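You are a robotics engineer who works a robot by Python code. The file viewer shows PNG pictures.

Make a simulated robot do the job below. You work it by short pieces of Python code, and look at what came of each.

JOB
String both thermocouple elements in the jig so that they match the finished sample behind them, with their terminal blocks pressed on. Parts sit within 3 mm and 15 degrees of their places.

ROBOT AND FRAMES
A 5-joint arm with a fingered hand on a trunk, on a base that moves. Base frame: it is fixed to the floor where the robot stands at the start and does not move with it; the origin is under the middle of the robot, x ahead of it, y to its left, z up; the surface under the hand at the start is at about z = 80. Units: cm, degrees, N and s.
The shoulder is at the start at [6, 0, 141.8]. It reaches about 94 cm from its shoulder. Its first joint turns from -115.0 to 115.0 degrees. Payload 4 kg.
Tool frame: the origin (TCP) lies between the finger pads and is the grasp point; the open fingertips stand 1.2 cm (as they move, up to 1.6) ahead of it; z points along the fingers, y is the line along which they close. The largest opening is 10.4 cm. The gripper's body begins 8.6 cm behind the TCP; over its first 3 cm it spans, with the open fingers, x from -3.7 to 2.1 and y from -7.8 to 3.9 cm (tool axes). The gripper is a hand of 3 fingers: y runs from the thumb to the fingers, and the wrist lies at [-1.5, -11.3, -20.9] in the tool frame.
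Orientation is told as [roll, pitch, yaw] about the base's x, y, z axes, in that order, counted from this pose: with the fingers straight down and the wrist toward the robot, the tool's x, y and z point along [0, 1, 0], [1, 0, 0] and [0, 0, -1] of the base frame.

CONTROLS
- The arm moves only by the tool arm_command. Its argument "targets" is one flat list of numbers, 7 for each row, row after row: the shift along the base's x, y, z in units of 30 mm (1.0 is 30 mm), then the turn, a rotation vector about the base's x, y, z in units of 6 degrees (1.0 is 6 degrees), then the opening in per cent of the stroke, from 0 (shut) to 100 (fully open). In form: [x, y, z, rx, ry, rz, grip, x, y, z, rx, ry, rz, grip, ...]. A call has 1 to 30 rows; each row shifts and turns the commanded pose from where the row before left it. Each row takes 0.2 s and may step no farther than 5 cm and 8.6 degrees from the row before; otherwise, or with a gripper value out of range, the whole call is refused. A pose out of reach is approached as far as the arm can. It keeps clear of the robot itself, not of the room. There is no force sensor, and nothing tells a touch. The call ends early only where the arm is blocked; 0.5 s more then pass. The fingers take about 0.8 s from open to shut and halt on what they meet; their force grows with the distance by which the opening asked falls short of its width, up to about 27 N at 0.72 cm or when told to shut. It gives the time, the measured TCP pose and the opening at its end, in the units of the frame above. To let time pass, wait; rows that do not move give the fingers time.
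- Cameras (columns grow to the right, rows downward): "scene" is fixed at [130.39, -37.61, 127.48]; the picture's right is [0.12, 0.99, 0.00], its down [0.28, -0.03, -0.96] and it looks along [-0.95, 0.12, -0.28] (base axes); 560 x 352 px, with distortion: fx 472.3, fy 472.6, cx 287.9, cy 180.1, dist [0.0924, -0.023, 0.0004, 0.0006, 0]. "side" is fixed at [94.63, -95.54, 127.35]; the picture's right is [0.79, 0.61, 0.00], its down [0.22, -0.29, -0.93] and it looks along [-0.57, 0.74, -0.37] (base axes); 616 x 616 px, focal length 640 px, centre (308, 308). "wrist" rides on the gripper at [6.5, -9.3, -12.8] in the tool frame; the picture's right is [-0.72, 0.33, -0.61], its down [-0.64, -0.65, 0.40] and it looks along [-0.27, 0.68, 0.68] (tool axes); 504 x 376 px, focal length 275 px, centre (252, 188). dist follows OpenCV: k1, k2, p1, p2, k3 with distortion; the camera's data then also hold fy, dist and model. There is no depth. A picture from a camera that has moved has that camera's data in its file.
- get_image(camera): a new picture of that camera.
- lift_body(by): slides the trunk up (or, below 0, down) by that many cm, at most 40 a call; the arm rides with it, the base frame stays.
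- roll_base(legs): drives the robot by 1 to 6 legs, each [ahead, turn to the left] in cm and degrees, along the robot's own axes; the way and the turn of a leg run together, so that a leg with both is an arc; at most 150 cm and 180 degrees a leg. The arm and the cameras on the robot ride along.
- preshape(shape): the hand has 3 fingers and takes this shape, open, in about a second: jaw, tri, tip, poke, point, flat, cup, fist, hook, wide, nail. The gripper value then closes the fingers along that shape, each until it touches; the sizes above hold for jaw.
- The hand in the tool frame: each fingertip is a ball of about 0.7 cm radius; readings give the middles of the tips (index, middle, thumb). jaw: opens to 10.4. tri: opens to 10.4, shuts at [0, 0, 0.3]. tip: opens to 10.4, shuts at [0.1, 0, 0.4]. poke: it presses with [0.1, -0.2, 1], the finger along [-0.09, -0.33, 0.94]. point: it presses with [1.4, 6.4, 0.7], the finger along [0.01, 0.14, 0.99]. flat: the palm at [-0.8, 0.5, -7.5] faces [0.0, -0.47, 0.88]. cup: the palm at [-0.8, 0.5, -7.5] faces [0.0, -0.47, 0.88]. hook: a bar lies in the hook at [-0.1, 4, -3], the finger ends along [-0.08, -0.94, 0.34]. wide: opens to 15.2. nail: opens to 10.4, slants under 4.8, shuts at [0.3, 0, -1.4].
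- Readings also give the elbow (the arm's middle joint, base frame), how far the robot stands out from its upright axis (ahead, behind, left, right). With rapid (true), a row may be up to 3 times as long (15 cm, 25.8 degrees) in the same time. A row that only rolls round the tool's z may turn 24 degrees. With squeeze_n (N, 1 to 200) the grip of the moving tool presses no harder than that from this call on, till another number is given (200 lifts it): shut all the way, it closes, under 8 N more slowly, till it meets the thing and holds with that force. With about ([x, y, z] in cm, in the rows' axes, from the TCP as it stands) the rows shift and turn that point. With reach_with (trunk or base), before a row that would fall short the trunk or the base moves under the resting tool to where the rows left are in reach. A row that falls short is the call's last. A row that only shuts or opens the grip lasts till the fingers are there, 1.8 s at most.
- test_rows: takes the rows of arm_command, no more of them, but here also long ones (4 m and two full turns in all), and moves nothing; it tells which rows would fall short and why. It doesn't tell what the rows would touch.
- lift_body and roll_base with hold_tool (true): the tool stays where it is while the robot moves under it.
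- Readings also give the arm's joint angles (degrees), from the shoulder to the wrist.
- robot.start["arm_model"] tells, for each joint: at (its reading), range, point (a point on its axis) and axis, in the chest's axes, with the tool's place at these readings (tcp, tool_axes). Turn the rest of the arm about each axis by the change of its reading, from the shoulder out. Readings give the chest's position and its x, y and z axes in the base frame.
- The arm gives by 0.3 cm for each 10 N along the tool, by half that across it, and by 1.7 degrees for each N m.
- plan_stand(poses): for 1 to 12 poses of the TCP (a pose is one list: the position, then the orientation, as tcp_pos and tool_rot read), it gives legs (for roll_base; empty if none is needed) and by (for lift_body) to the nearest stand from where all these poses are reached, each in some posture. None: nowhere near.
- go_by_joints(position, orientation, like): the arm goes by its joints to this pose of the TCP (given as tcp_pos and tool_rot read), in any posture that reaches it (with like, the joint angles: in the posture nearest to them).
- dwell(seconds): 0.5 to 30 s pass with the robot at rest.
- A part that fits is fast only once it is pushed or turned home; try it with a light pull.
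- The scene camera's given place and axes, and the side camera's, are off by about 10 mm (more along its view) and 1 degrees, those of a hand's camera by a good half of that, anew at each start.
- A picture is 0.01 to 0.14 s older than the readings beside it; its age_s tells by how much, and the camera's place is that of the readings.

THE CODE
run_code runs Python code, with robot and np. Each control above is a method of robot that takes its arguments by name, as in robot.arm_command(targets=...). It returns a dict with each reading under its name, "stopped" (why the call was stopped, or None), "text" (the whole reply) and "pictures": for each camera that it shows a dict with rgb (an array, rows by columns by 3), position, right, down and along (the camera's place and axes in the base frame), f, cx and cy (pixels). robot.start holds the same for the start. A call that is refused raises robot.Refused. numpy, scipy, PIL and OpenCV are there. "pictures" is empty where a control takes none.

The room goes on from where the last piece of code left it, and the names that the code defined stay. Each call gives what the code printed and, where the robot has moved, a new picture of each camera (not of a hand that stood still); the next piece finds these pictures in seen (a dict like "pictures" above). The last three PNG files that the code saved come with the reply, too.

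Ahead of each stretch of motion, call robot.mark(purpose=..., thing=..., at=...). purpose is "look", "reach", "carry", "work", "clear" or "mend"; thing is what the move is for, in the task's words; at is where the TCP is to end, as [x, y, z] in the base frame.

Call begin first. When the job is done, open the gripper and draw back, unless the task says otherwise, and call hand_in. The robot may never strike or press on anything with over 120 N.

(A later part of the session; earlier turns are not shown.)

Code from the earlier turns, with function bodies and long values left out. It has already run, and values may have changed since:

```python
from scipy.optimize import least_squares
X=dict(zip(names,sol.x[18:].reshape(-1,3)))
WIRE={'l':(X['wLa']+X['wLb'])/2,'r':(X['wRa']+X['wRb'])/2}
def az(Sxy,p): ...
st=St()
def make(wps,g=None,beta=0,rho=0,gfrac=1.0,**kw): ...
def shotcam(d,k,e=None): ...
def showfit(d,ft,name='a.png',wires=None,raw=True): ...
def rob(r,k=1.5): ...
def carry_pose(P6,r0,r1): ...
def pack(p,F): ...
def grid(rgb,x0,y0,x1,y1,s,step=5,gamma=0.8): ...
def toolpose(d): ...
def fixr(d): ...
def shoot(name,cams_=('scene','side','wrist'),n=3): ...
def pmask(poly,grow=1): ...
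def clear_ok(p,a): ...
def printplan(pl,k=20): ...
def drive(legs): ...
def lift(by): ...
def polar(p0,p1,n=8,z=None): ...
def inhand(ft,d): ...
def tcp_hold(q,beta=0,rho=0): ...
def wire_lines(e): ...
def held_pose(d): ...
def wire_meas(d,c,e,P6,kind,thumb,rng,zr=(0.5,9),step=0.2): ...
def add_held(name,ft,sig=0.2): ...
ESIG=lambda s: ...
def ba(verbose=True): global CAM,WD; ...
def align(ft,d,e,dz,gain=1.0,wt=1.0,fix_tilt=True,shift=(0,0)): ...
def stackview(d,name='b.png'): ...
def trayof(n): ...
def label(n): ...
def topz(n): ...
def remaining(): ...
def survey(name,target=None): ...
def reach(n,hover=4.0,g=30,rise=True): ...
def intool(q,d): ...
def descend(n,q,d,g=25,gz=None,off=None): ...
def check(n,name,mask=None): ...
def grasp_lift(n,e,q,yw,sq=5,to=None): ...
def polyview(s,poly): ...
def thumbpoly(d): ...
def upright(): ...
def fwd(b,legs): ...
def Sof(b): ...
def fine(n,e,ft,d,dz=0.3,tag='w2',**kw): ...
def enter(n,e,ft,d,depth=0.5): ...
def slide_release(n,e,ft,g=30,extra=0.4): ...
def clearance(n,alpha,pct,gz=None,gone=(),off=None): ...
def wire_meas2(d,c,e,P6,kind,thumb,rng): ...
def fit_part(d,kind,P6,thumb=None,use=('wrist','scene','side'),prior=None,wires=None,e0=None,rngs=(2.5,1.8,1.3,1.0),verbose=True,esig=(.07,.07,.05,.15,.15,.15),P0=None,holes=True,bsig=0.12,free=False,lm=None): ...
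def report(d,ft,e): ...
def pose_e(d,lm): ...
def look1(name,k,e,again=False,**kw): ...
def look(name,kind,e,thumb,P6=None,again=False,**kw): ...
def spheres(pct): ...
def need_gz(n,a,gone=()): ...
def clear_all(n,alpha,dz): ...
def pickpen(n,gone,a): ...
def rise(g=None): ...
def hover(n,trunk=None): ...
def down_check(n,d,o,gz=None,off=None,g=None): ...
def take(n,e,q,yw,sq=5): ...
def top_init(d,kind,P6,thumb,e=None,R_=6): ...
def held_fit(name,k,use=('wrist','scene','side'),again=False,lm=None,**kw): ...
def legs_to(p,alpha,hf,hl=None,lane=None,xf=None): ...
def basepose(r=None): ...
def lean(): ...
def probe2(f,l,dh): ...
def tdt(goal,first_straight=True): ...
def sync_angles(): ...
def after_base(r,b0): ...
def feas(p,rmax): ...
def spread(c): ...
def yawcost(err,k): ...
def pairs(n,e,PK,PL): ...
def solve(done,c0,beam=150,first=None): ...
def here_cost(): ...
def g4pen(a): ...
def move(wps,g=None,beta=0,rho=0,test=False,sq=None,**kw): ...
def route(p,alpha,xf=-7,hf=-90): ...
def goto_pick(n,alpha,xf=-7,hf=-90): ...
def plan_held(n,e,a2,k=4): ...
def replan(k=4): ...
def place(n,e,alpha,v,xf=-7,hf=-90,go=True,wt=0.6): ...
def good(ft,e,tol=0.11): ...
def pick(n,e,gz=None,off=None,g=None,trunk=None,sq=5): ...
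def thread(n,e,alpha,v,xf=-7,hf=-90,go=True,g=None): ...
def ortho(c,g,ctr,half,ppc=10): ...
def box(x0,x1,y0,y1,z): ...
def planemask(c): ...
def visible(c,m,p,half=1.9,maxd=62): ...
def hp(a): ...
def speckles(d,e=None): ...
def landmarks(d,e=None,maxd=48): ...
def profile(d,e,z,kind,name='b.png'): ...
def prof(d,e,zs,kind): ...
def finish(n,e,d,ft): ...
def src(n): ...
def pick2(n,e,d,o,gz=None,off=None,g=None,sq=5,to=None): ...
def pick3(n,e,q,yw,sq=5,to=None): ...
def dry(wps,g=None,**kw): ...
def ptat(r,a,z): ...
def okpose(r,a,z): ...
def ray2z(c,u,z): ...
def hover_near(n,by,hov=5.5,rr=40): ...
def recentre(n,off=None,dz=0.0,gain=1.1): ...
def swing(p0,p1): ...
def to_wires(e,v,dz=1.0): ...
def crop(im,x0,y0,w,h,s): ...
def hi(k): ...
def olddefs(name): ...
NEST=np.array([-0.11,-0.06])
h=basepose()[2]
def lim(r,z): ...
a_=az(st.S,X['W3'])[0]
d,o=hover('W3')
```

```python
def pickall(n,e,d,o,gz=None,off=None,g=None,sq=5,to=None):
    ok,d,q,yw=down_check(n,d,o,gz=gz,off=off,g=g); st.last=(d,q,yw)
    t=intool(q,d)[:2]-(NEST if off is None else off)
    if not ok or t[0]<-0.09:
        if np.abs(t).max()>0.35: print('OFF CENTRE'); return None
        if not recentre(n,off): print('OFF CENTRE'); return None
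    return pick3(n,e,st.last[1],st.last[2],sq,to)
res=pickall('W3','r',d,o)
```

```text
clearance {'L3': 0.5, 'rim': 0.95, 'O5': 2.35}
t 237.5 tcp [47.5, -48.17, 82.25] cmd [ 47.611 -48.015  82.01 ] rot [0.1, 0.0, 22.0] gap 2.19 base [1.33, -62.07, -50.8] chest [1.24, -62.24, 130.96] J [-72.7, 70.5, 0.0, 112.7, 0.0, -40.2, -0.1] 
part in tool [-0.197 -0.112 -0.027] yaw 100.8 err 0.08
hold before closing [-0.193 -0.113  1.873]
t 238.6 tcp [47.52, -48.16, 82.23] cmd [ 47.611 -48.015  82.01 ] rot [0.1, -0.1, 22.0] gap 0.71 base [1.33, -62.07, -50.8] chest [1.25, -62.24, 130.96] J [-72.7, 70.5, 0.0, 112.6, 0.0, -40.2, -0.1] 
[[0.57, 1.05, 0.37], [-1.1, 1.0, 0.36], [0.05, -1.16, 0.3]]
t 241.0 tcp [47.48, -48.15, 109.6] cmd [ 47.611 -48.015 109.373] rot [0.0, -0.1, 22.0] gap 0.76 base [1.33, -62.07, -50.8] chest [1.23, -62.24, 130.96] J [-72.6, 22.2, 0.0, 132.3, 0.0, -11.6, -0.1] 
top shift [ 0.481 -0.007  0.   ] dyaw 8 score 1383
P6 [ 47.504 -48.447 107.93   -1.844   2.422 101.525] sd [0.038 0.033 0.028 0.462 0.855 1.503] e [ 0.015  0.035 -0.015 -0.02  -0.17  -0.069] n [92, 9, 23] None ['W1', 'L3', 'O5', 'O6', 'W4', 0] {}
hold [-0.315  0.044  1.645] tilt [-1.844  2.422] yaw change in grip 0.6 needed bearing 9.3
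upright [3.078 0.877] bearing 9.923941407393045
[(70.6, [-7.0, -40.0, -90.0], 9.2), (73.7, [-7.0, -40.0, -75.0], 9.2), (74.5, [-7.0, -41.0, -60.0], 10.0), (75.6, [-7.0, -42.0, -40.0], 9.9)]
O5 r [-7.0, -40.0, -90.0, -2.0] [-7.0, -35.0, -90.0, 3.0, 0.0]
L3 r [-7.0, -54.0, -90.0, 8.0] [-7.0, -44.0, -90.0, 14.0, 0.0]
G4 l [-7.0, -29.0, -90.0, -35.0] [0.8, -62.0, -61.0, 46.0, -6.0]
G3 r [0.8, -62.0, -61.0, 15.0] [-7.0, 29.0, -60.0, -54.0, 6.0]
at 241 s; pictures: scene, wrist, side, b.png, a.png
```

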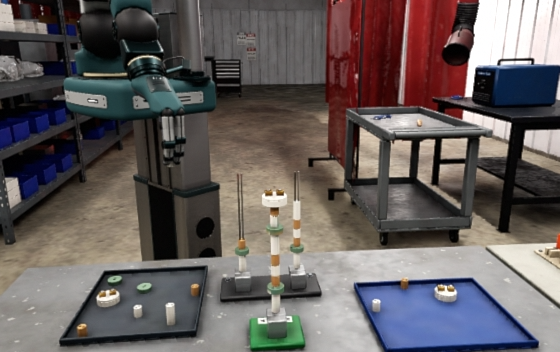

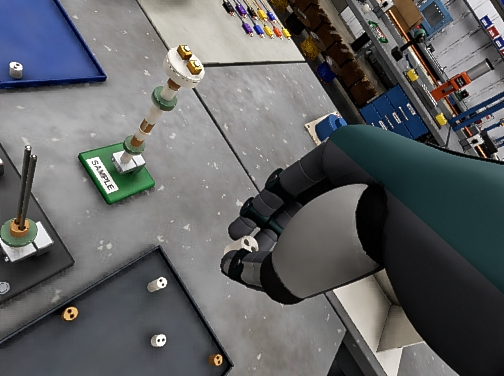

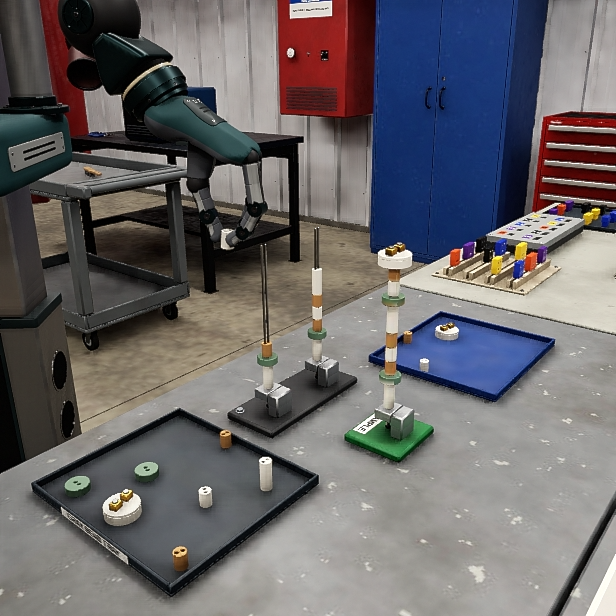

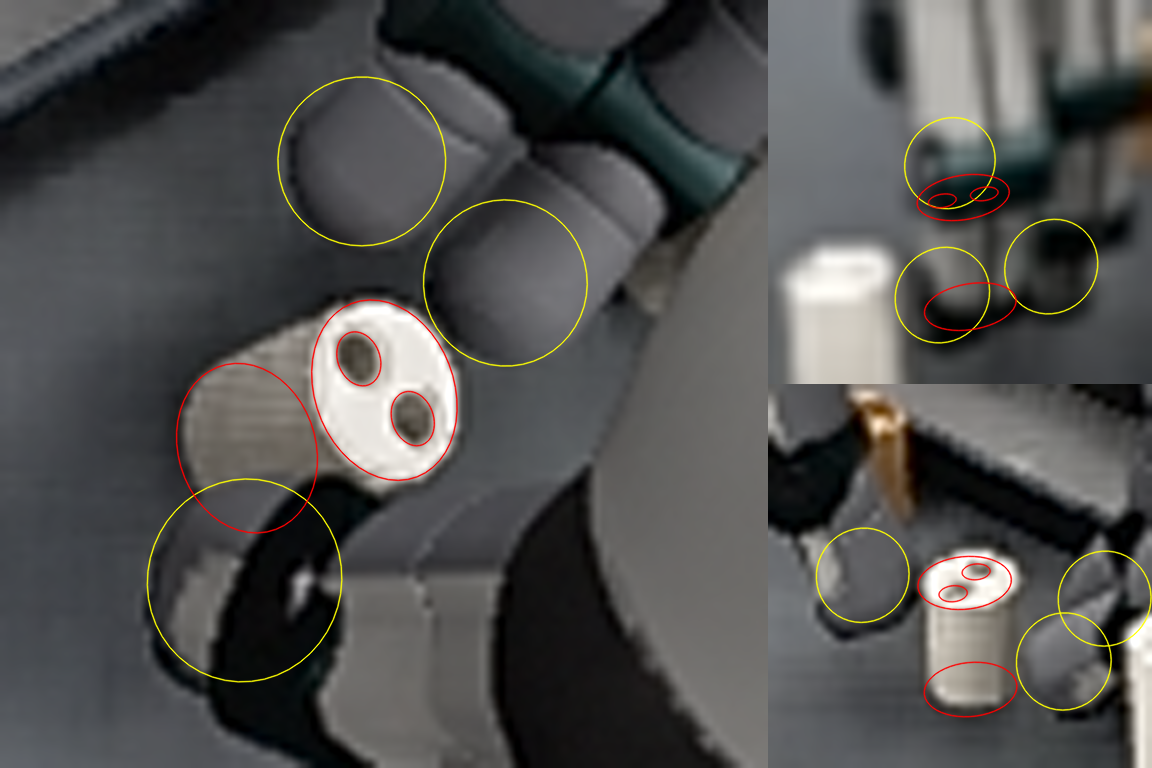

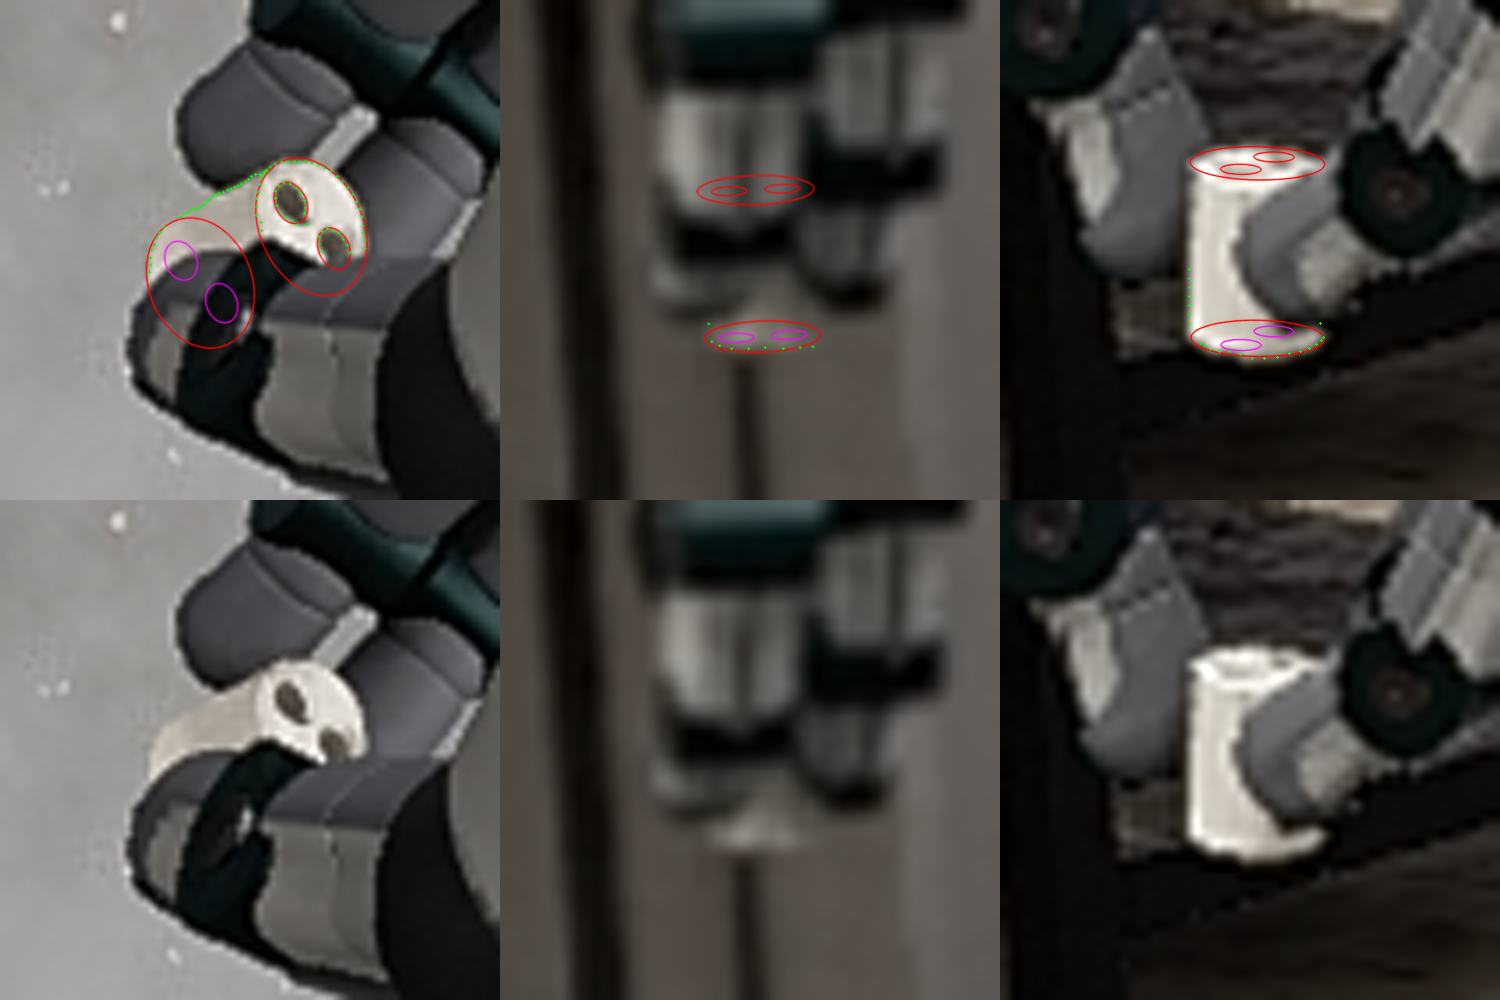

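```python
def checklegs(L):
    b=basepose()
    for a,t in L:
        for s in np.linspace(0,1,12):
            q=fwd(b,[[a*s,t*s]]); assert q[1]>-62.5 and q[0]<2 and q[0]>-10,q
            for leg in ((30,-75.5),(30,13.1),(30,18),(31,28)): assert np.hypot(q[0]-leg[0],q[1]-leg[1])>31.2,(q,leg)
        b=fwd(b,[[a,t]])
    return L
def arc_to(p,alpha,hf):
    b=basepose(); t=hf-b[2]
    a=least_squares(lambda v:[az(Sof(fwd(b,[[v[0],t]])),p)[0]-alpha],[0.]).x[0]; e=fwd(b,[[a,t]]); print('arc',round(a,1),round(t,1),'end',e,az(Sof(e),p)); return checklegs([[a,t]])
L=arc_to(WIRE['r'],9.6,-90)
assert -8.5<fwd(basepose(),L)[0]<-6
drive(L)
pl=thread('W3','r',9.6,np.array([1.5,0.5]),go=False)
```

```text
arc -23.8 -39.2 end [ -6.611 -40.295 -90.   ] (np.float64(9.600000000000586), np.float64(49.53540383380541))
t 243.5 tcp [38.01, -58.73, 109.49] cmd [ 38.01 -58.73 109.49] rot [0.1, -0.1, -17.7] gap 0.76 base [-6.53, -40.37, -90.0] chest [-6.38, -40.23, 130.91] J [-72.7, 22.4, 0.0, 132.3, 0.0, -11.7, 0.0] 
base [ -6.393 -40.295 -90.258] lean [0.006 0.029]
beta,rho [0.1   0.146] rest [-0.012  0.004 -0.008]
t 245.6 tcp [41.79, -36.34, 107.28] cmd [ 41.821 -36.271 107.438] rot [0.3, -1.6, 9.4] gap 0.56 base [-6.53, -40.37, -90.0] chest [-6.56, -40.34, 130.83] J [-100.0, 28.6, 0.0, 127.3, 0.0, -14.6, 0.5] 
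bearing (np.float64(9.921547736617793), np.float64(49.24588810611977))
P6 [ 41.937 -36.624 105.747  -0.352   0.925  92.996] sd [0.041 0.021 0.033 0.496 0.812 1.575] e [ 0.139  0.109  0.082 -0.111 -0.066  0.074] n [86, 5, 6] 214 ['W1', 'O5', 'O6', 'W4', 2] {('side', 'bot'): -0.16}
offset [-0.021 -0.065  1.054] tilt [-0.352  0.925] yaw err 4.3 hold [-0.306  0.038  1.622] was [-0.315  0.044  1.645]
cmd [ 41.831 -36.233 106.687] beta,rho [2.282 1.992] expect [ 41.958 -36.559 104.993   0.718   0.311  91.776]
t 246.3 tcp [41.87, -36.3, 106.6] cmd [ 41.831 -36.233 106.687] rot [1.0, -2.4, 8.2] gap 0.57 base [-6.53, -40.37, -90.0] chest [-6.56, -40.34, 130.83] J [-100.0, 29.9, 0.0, 127.6, 0.0, -16.8, 1.8] 
P6 [ 41.99  -36.478 105.004   1.06    0.154  90.318] sd [0.039 0.02  0.032 0.491 0.799 1.674] e [-0.058  0.001  0.085 -0.043 -0.018 -0.038] n [85, 6, 9] 203 ['W1', 'O5', 'O6', 'W4', 3] {('side', 'bot'): -0.15, ('side', 'side'): 0.32}
offset [0.032 0.081 0.311] tilt [1.06  0.154] yaw err 1.6 hold [-0.271  0.04   1.618] was [-0.306  0.038  1.622]
cmd [ 41.799 -36.314 106.546] beta,rho [2.282 1.992] expect [ 41.958 -36.559 104.863   1.06    0.152  90.232]
t 247.8 tcp [41.83, -36.37, 105.83] cmd [ 41.799 -36.314 105.876] rot [1.0, -2.4, 8.2] gap 0.57 base [-6.53, -40.37, -90.0] chest [-6.57, -40.33, 130.83] J [-99.9, 31.2, 0.0, 127.5, 0.0, -18.0, 1.7] 
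P6 [ 41.948 -36.538 104.247   1.138   0.554  89.913] sd [0.037 0.02  0.03  0.508 0.796 1.67 ] e [-0.057 -0.001 -0.061 -0.014 -0.071  0.027] n [89, 7, 15] 188 ['W1', 'O5', 'O6', 'W4', 3] {('side', 'bot'): -0.16}
offset [-0.01   0.02  -0.446] tilt [1.138 0.554] yaw err 1.2 hold [-0.26   0.026  1.614] was [-0.271  0.04   1.618]
ENTERED
t 249.0 tcp [41.85, -36.32, 103.92] cmd [ 41.805 -36.326 104.022] rot [1.0, -2.4, 8.2] gap 0.57 base [-6.53, -40.37, -90.0] chest [-6.58, -40.34, 130.83] J [-99.9, 34.3, 0.0, 127.0, 0.0, -20.5, 1.7] 
t 250.2 tcp [41.72, -36.32, 104.01] cmd [ 41.805 -36.326 104.022] rot [1.0, -2.4, 8.2] gap 2.9 base [-6.53, -40.37, -90.0] chest [-6.57, -40.34, 130.83] J [-100.0, 34.2, 0.0, 127.1, 0.0, -20.6, 1.8] 
[[0.56, 2.28, 0.42], [-1.04, 2.21, 0.48], [0.05, -2.4, 0.27]]
{'l': 98.75000000000001, 'r': 93.05000000000001}
65.6
O5 r [-7.0, -40.0, -90.0, -2.0] [-7.0, -35.0, -90.0, 3.0, 0.0]
L3 r [-7.0, -54.0, -90.0, 8.0] [-7.0, -44.0, -90.0, 14.0, 0.0]
G4 l [-7.0, -29.0, -90.0, -35.0] [0.8, -62.0, -61.0, 46.0, -6.0]
G3 r [0.8, -62.0, -61.0, 15.0] [-7.0, 29.0, -60.0, -54.0, 6.0]
at 250 s; pictures: scene, wrist, side, c.png, a.png, b.png
```

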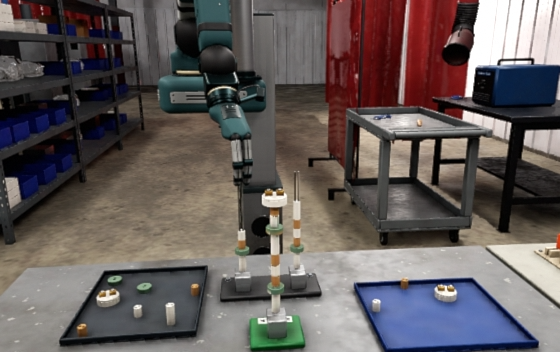

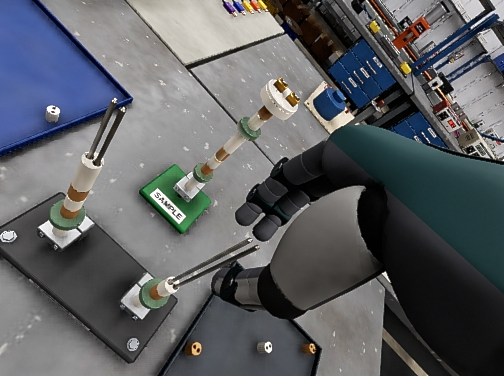

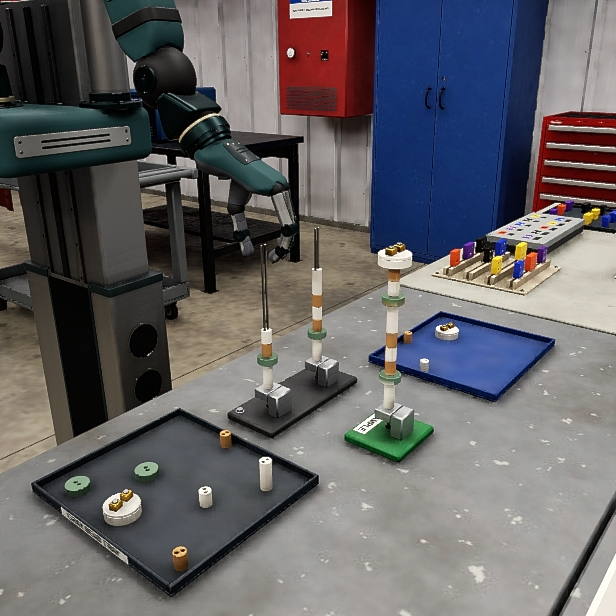

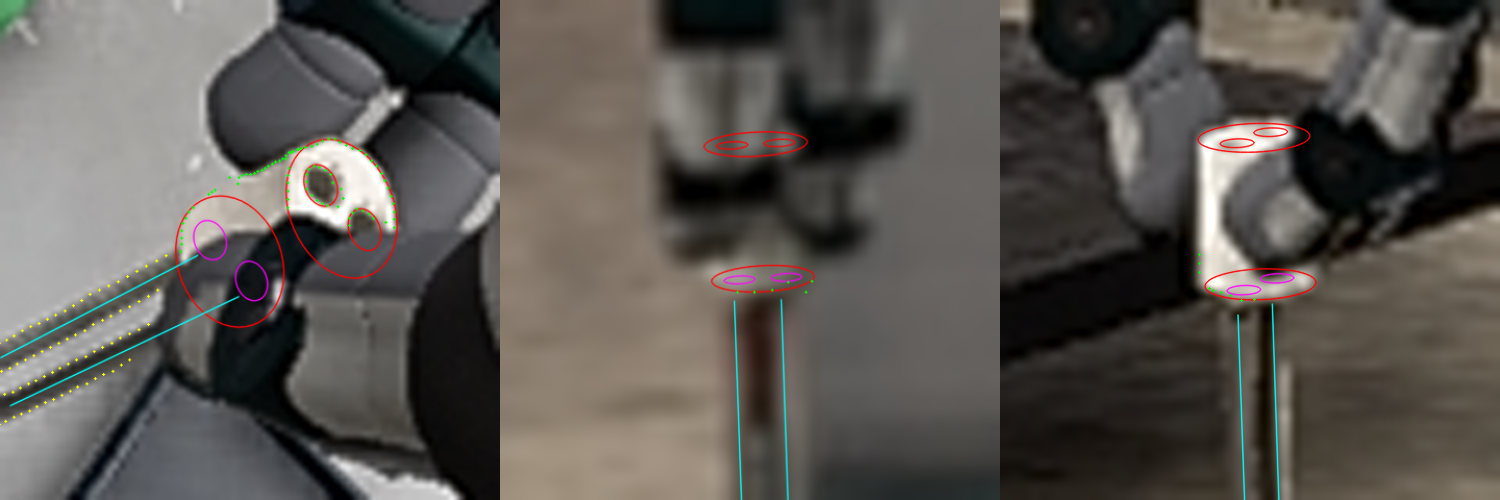

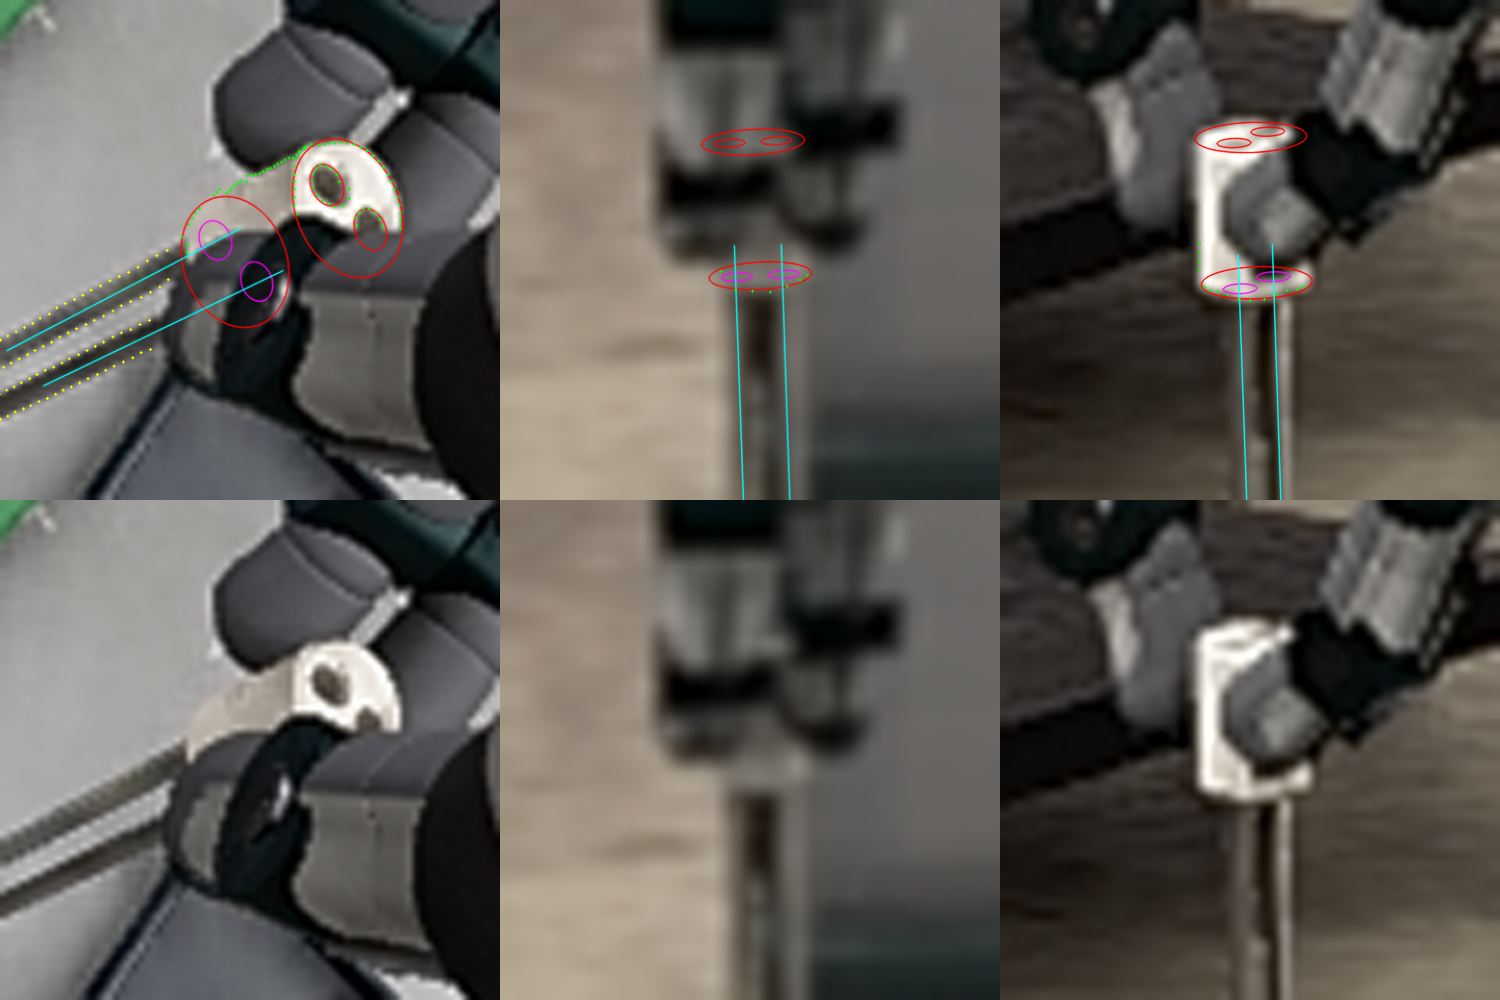

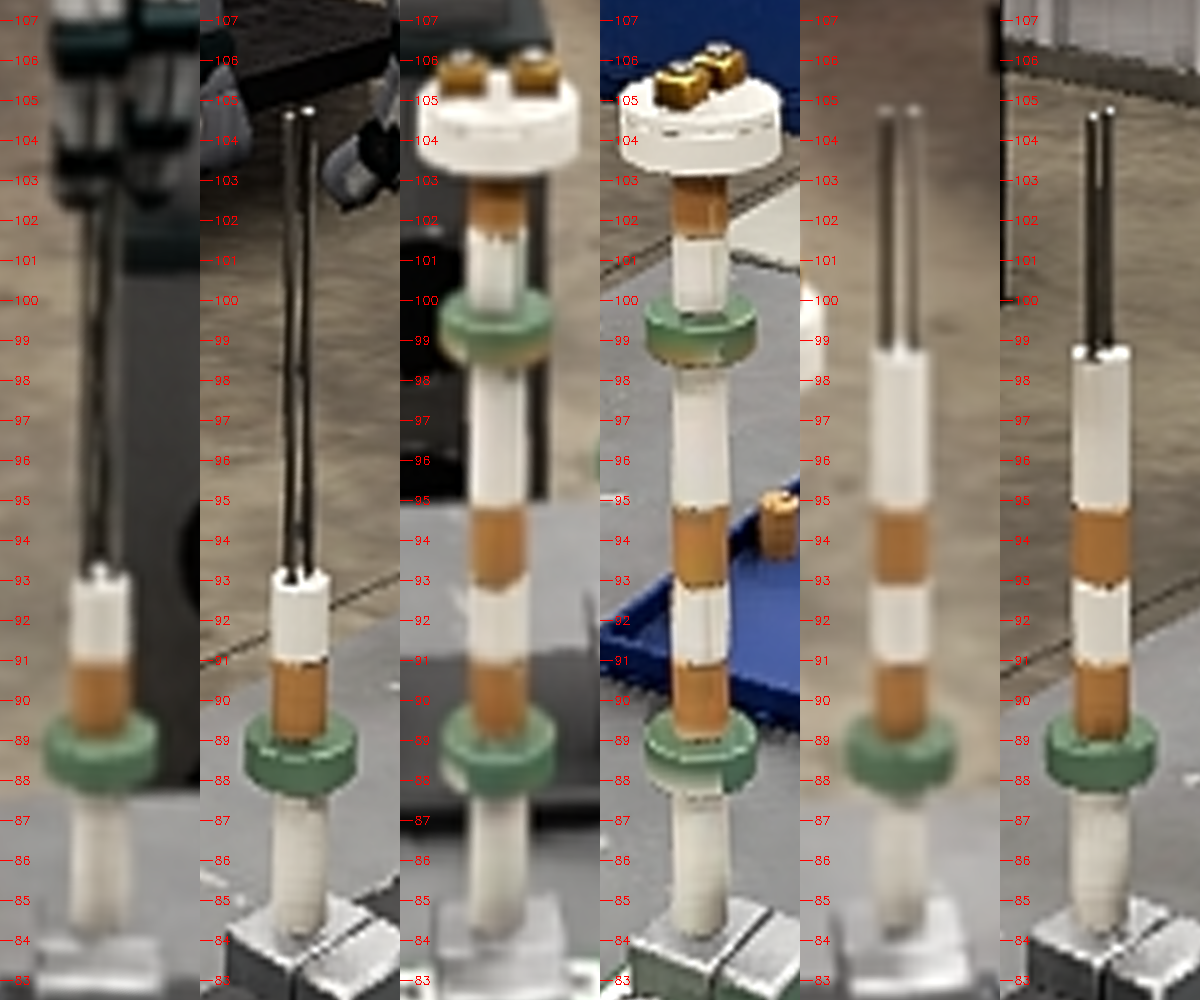

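```python
a_=az(st.S,X['O5'])[0]; print(a_,[(gz,clearance('O5',a_,21,gz)) for gz in (-0.15,0,0.1,0.2)])
d,o=hover('O5'); print(o['O5'])
```

```text
-1.5406125182786095 [(-0.15, {'rim': -0.05, 'L3': 4.27, 'W4': 7.47}), (0, {'rim': 0.06, 'L3': 4.31, 'W4': 7.51}), (0.1, {'rim': 0.14, 'L3': 4.33, 'W4': 7.54}), (0.2, {'rim': 0.23, 'L3': 4.36, 'W4': 7.56})]
t 252.9 tcp [42.91, -45.94, 87.82] cmd [ 42.92  -45.946  87.764] rot [0.0, 0.0, -1.3] gap 2.83 base [-6.53, -40.37, -90.0] chest [-6.55, -40.34, 130.83] J [-88.8, 61.6, 0.0, 113.9, 0.0, -32.6, -0.1] 
{'O5': ([0.01, -0.09], 83.7, 0.07)}
(array([ 42.872, -46.14 ,  82.259]), np.float64(83.7406615745835), np.float64(0.0683363687511666), np.float64(20.619339361462874))
at 253 s; pictures: scene, wrist, side
```

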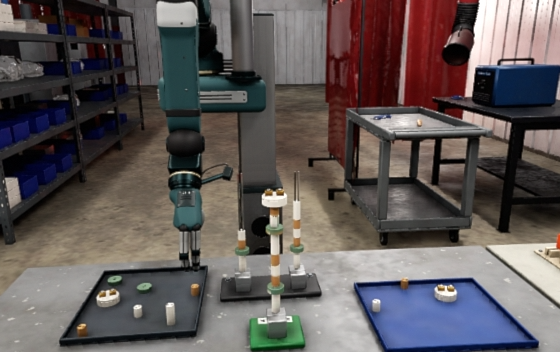

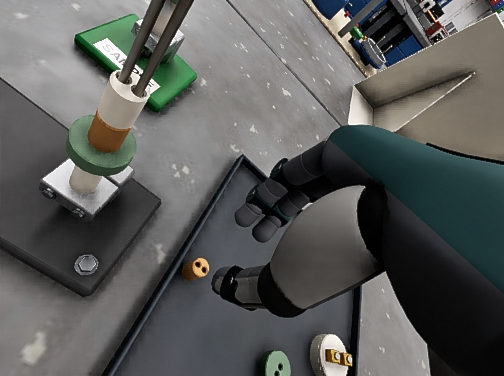

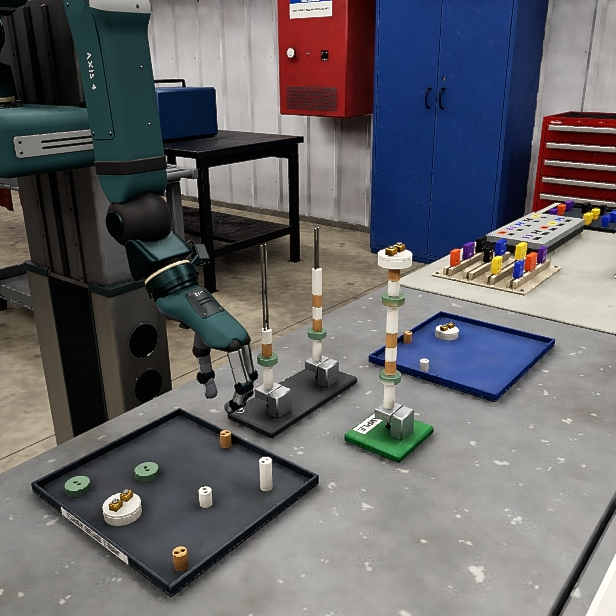

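```python
res=pickall('O5','r',d,o,gz=0.06)
```

```text
clearance {'rim': 0.11, 'L3': 4.32, 'W4': 7.54}
t 254.5 tcp [42.93, -46.03, 82.35] cmd [ 42.889 -45.968  82.364] rot [0.0, 0.0, -1.3] gap 2.38 base [-6.53, -40.37, -90.0] chest [-6.56, -40.34, 130.83] J [-88.8, 70.6, 0.0, 107.6, 0.0, -35.2, -0.1] 
part in tool [-0.093 -0.06   0.079] yaw 85.1 err 0.09
hold before closing [-0.089 -0.058  1.979]
t 255.9 tcp [42.94, -46.03, 82.32] cmd [ 42.889 -45.968  82.364] rot [0.0, 0.0, -1.3] gap 0.88 base [-6.53, -40.37, -90.0] chest [-6.56, -40.34, 130.83] J [-88.8, 70.7, 0.0, 107.5, 0.0, -35.2, -0.1] 
[[0.66, 0.98, 0.39], [-1.12, 0.81, 0.34], [0.03, -1.31, 0.28]]
t 258.3 tcp [42.85, -45.99, 109.44] cmd [ 42.889 -45.968 109.479] rot [0.0, 0.0, -1.3] gap 0.55 base [-6.53, -40.37, -90.0] chest [-6.58, -40.34, 130.83] J [-88.8, 25.6, 0.0, 126.3, 0.0, -8.9, -0.1] 
top shift [ 0.147 -0.105  0.   ] dyaw -4 score 1061
P6 [ 42.847 -46.215 107.53   -3.338  -1.703  80.603] sd [0.035 0.03  0.031 0.485 0.771 1.634] e [-0.042  0.06   0.025 -0.026 -0.06   0.022] n [89, 11, 21] None ['L3', 'G3', 'W4', 1] {('scene', 'bot'): -0.35, ('scene', 'side'): -0.35}
hold [-0.23   0.044  1.925] tilt [-3.338 -1.703] yaw change in grip -4.5 needed bearing 6.7
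upright [-1.454  4.837] bearing 10.937687779424891
[(59.7, [-7.0, -40.0, -90.0], 9.2), (62.9, [-7.0, -40.0, -75.0], 9.2), (63.9, [-7.0, -40.0, -60.0], 8.8), (66.3, [-7.0, -42.0, -40.0], 9.9)]
L3 r [-7.0, -54.0, -90.0, 8.0] [-7.0, -44.0, -90.0, 14.0, 0.0]
G4 l [-7.0, -29.0, -90.0, -35.0] [0.8, -62.0, -61.0, 46.0, -6.0]
G3 r [0.8, -62.0, -61.0, 15.0] [-7.0, 29.0, -60.0, -54.0, 6.0]
W1 l [-7.0, -5.0, -90.0, -3.0] [0.8, -60.0, -61.0, 44.0, 0.0]
at 258 s; pictures: scene, wrist, side, b.png, a.png
```

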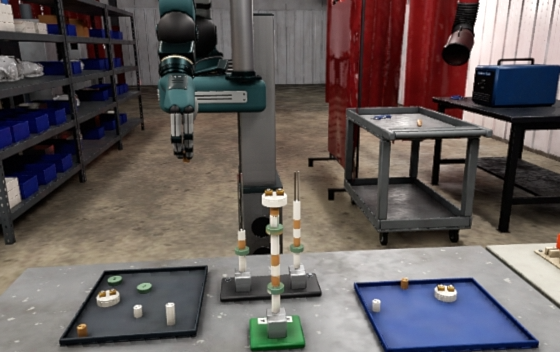

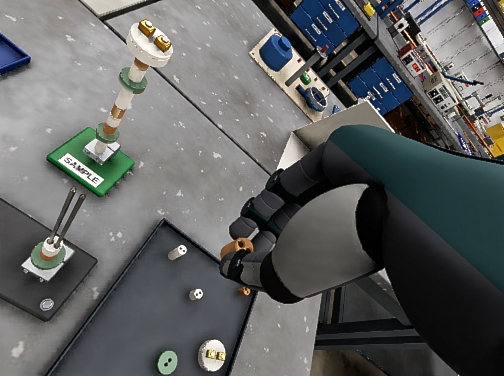

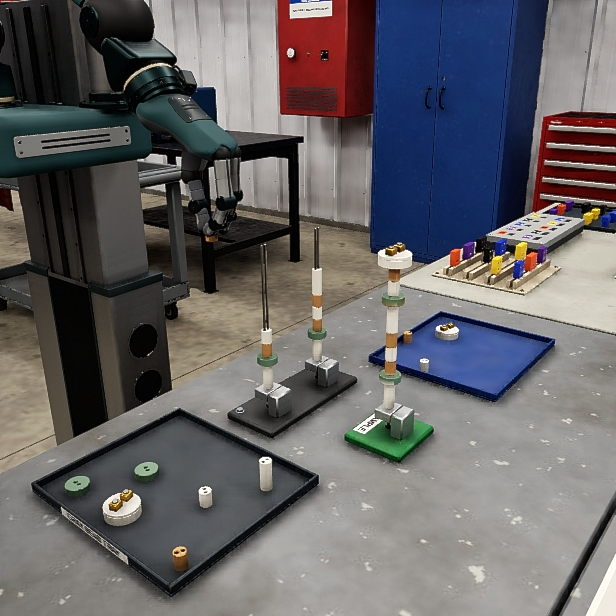

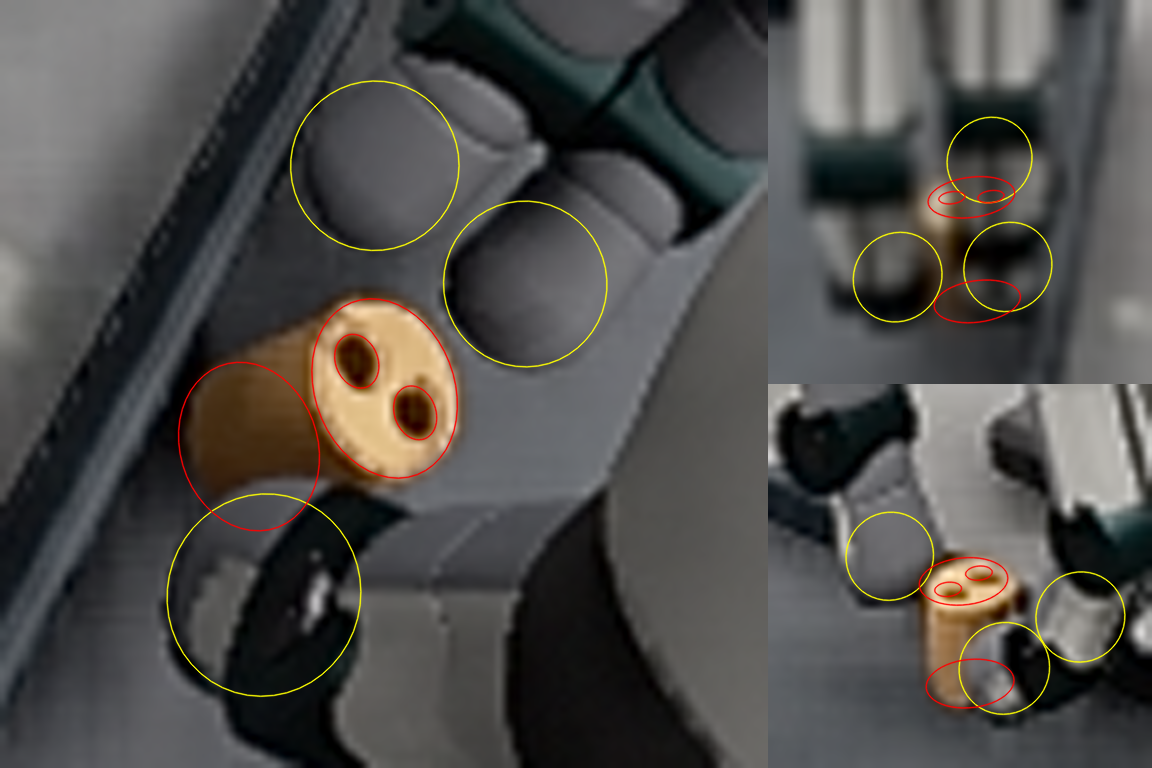

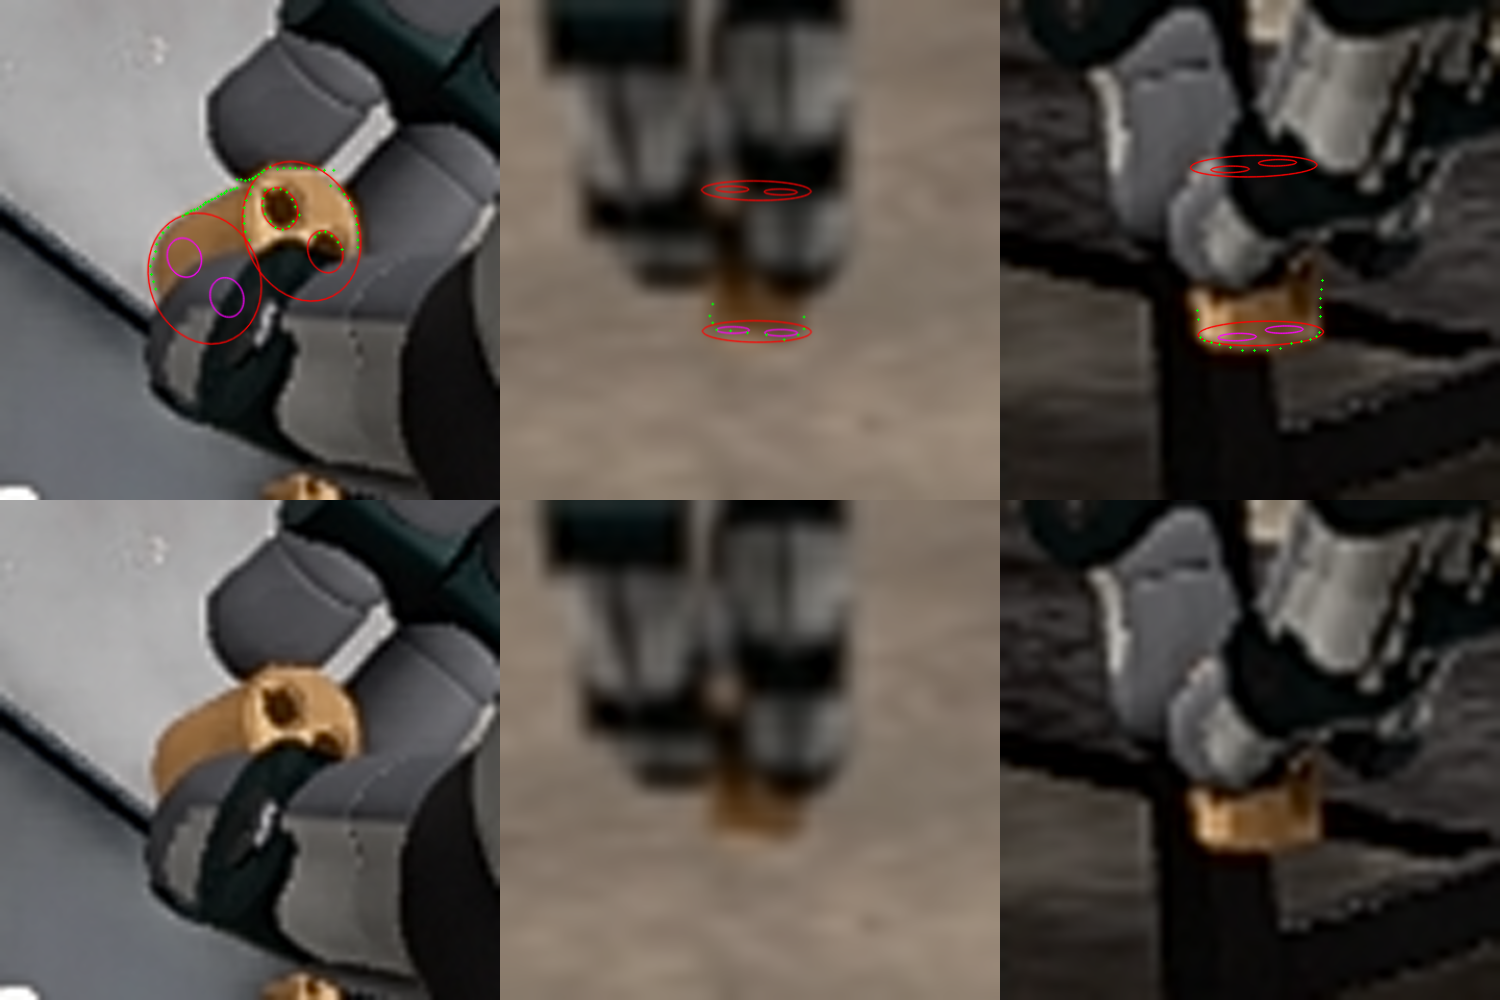

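```python
pl=thread('O5','r',9.9,np.array([-0.7,3.0]),go=False)
```

```text
t 259.8 tcp [42.08, -36.38, 107.59] cmd [ 41.918 -36.392 107.725] rot [1.5, 0.7, 7.3] gap 0.55 base [-6.53, -40.37, -90.0] chest [-6.57, -40.34, 130.83] J [-99.8, 28.5, 0.0, 125.6, 0.0, -10.4, 2.8] 
bearing (np.float64(9.764364637334808), np.float64(49.31583308196973))
P6 [ 41.918 -36.561 105.718  -1.359  -0.288  88.782] sd [0.027 0.017 0.03  0.427 0.714 1.716] e [ 0.059 -0.079 -0.018 -0.088 -0.024 -0.019] n [86, 11, 19] 214 ['W1', 'O6', 'W4', 2] {('side', 'side'): 0.21}
offset [-0.04  -0.002  1.025] tilt [-1.359 -0.288] yaw err 0.1 hold [-0.217  0.003  1.911] was [-0.23   0.044  1.925]
cmd [ 41.964 -36.409 107.001] beta,rho [-0.736  4.019] expect [ 41.958 -36.559 104.993  -0.773  -0.135  87.86 ]
t 260.7 tcp [41.85, -36.55, 106.9] cmd [ 41.964 -36.409 107.001] rot [2.1, 0.8, 6.5] gap 0.57 base [-6.53, -40.37, -90.0] chest [-6.58, -40.34, 130.83] J [-99.6, 29.5, 0.0, 125.6, 0.0, -11.4, 3.7] 
P6 [ 41.885 -36.561 105.021  -0.394  -0.401  88.367] sd [0.03  0.017 0.031 0.435 0.733 1.761] e [-0.03  -0.043 -0.022 -0.09   0.008 -0.037] n [83, 10, 19] 206 ['W1', 'O6', 'W4', 4] {('scene', 'side'): -0.21, ('side', 'side'): 0.24}
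offset [-0.073 -0.002  0.328] tilt [-0.394 -0.401] yaw err -0.3 hold [-0.208  0.011  1.905] was [-0.217  0.003  1.911]
cmd [ 42.037 -36.407 106.843] beta,rho [-0.736  4.019] expect [ 41.958 -36.559 104.863  -0.394  -0.4    88.356]
t 262.1 tcp [42.02, -36.48, 106.1] cmd [ 42.037 -36.407 106.173] rot [2.1, 0.8, 6.5] gap 0.63 base [-6.53, -40.37, -90.0] chest [-6.58, -40.34, 130.83] J [-99.6, 30.9, 0.0, 125.2, 0.0, -12.4, 3.7] 
P6 [ 41.996 -36.518 104.231   2.573   0.732  90.299] sd [0.033 0.017 0.032 0.436 0.726 1.718] e [ 0.051  0.121 -0.041  0.022 -0.067  0.077] n [87, 8, 15] 192 ['W1', 'O6', 'W4', 4] {('side', 'side'): 0.33}
offset [ 0.038  0.041 -0.462] tilt [2.573 0.732] yaw err 1.6 hold [-0.159 -0.003  1.897] was [-0.208  0.011  1.905]
ENTERED
t 263.4 tcp [42.05, -36.45, 104.24] cmd [ 42.014 -36.432 104.335] rot [2.1, 0.8, 6.5] gap 0.69 base [-6.53, -40.37, -90.0] chest [-6.58, -40.32, 130.83] J [-99.6, 33.8, 0.0, 124.9, 0.0, -15.0, 3.7] 
t 264.6 tcp [42.07, -36.47, 104.24] cmd [ 42.014 -36.432 104.335] rot [2.1, 0.8, 6.5] gap 3.06 base [-6.53, -40.37, -90.0] chest [-6.57, -40.34, 130.83] J [-99.6, 33.8, 0.0, 124.9, 0.0, -15.0, 3.7] 
[[0.57, 2.21, 0.42], [-1.18, 2.25, 0.34], [0.0, -2.45, 0.32]]
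{'l': 98.75000000000001, 'r': 94.95000000000002}
59.4
L3 r [-7.0, -54.0, -90.0, 8.0] [-7.0, -44.0, -90.0, 14.0, 0.0]
G4 l [-7.0, -29.0, -90.0, -35.0] [0.8, -62.0, -61.0, 46.0, -6.0]
G3 r [0.8, -62.0, -61.0, 15.0] [-7.0, 29.0, -60.0, -54.0, 6.0]
W1 l [-7.0, -5.0, -90.0, -3.0] [0.8, -60.0, -61.0, 44.0, 0.0]
at 265 s; pictures: scene, wrist, side, c.png, a.png, b.png
```

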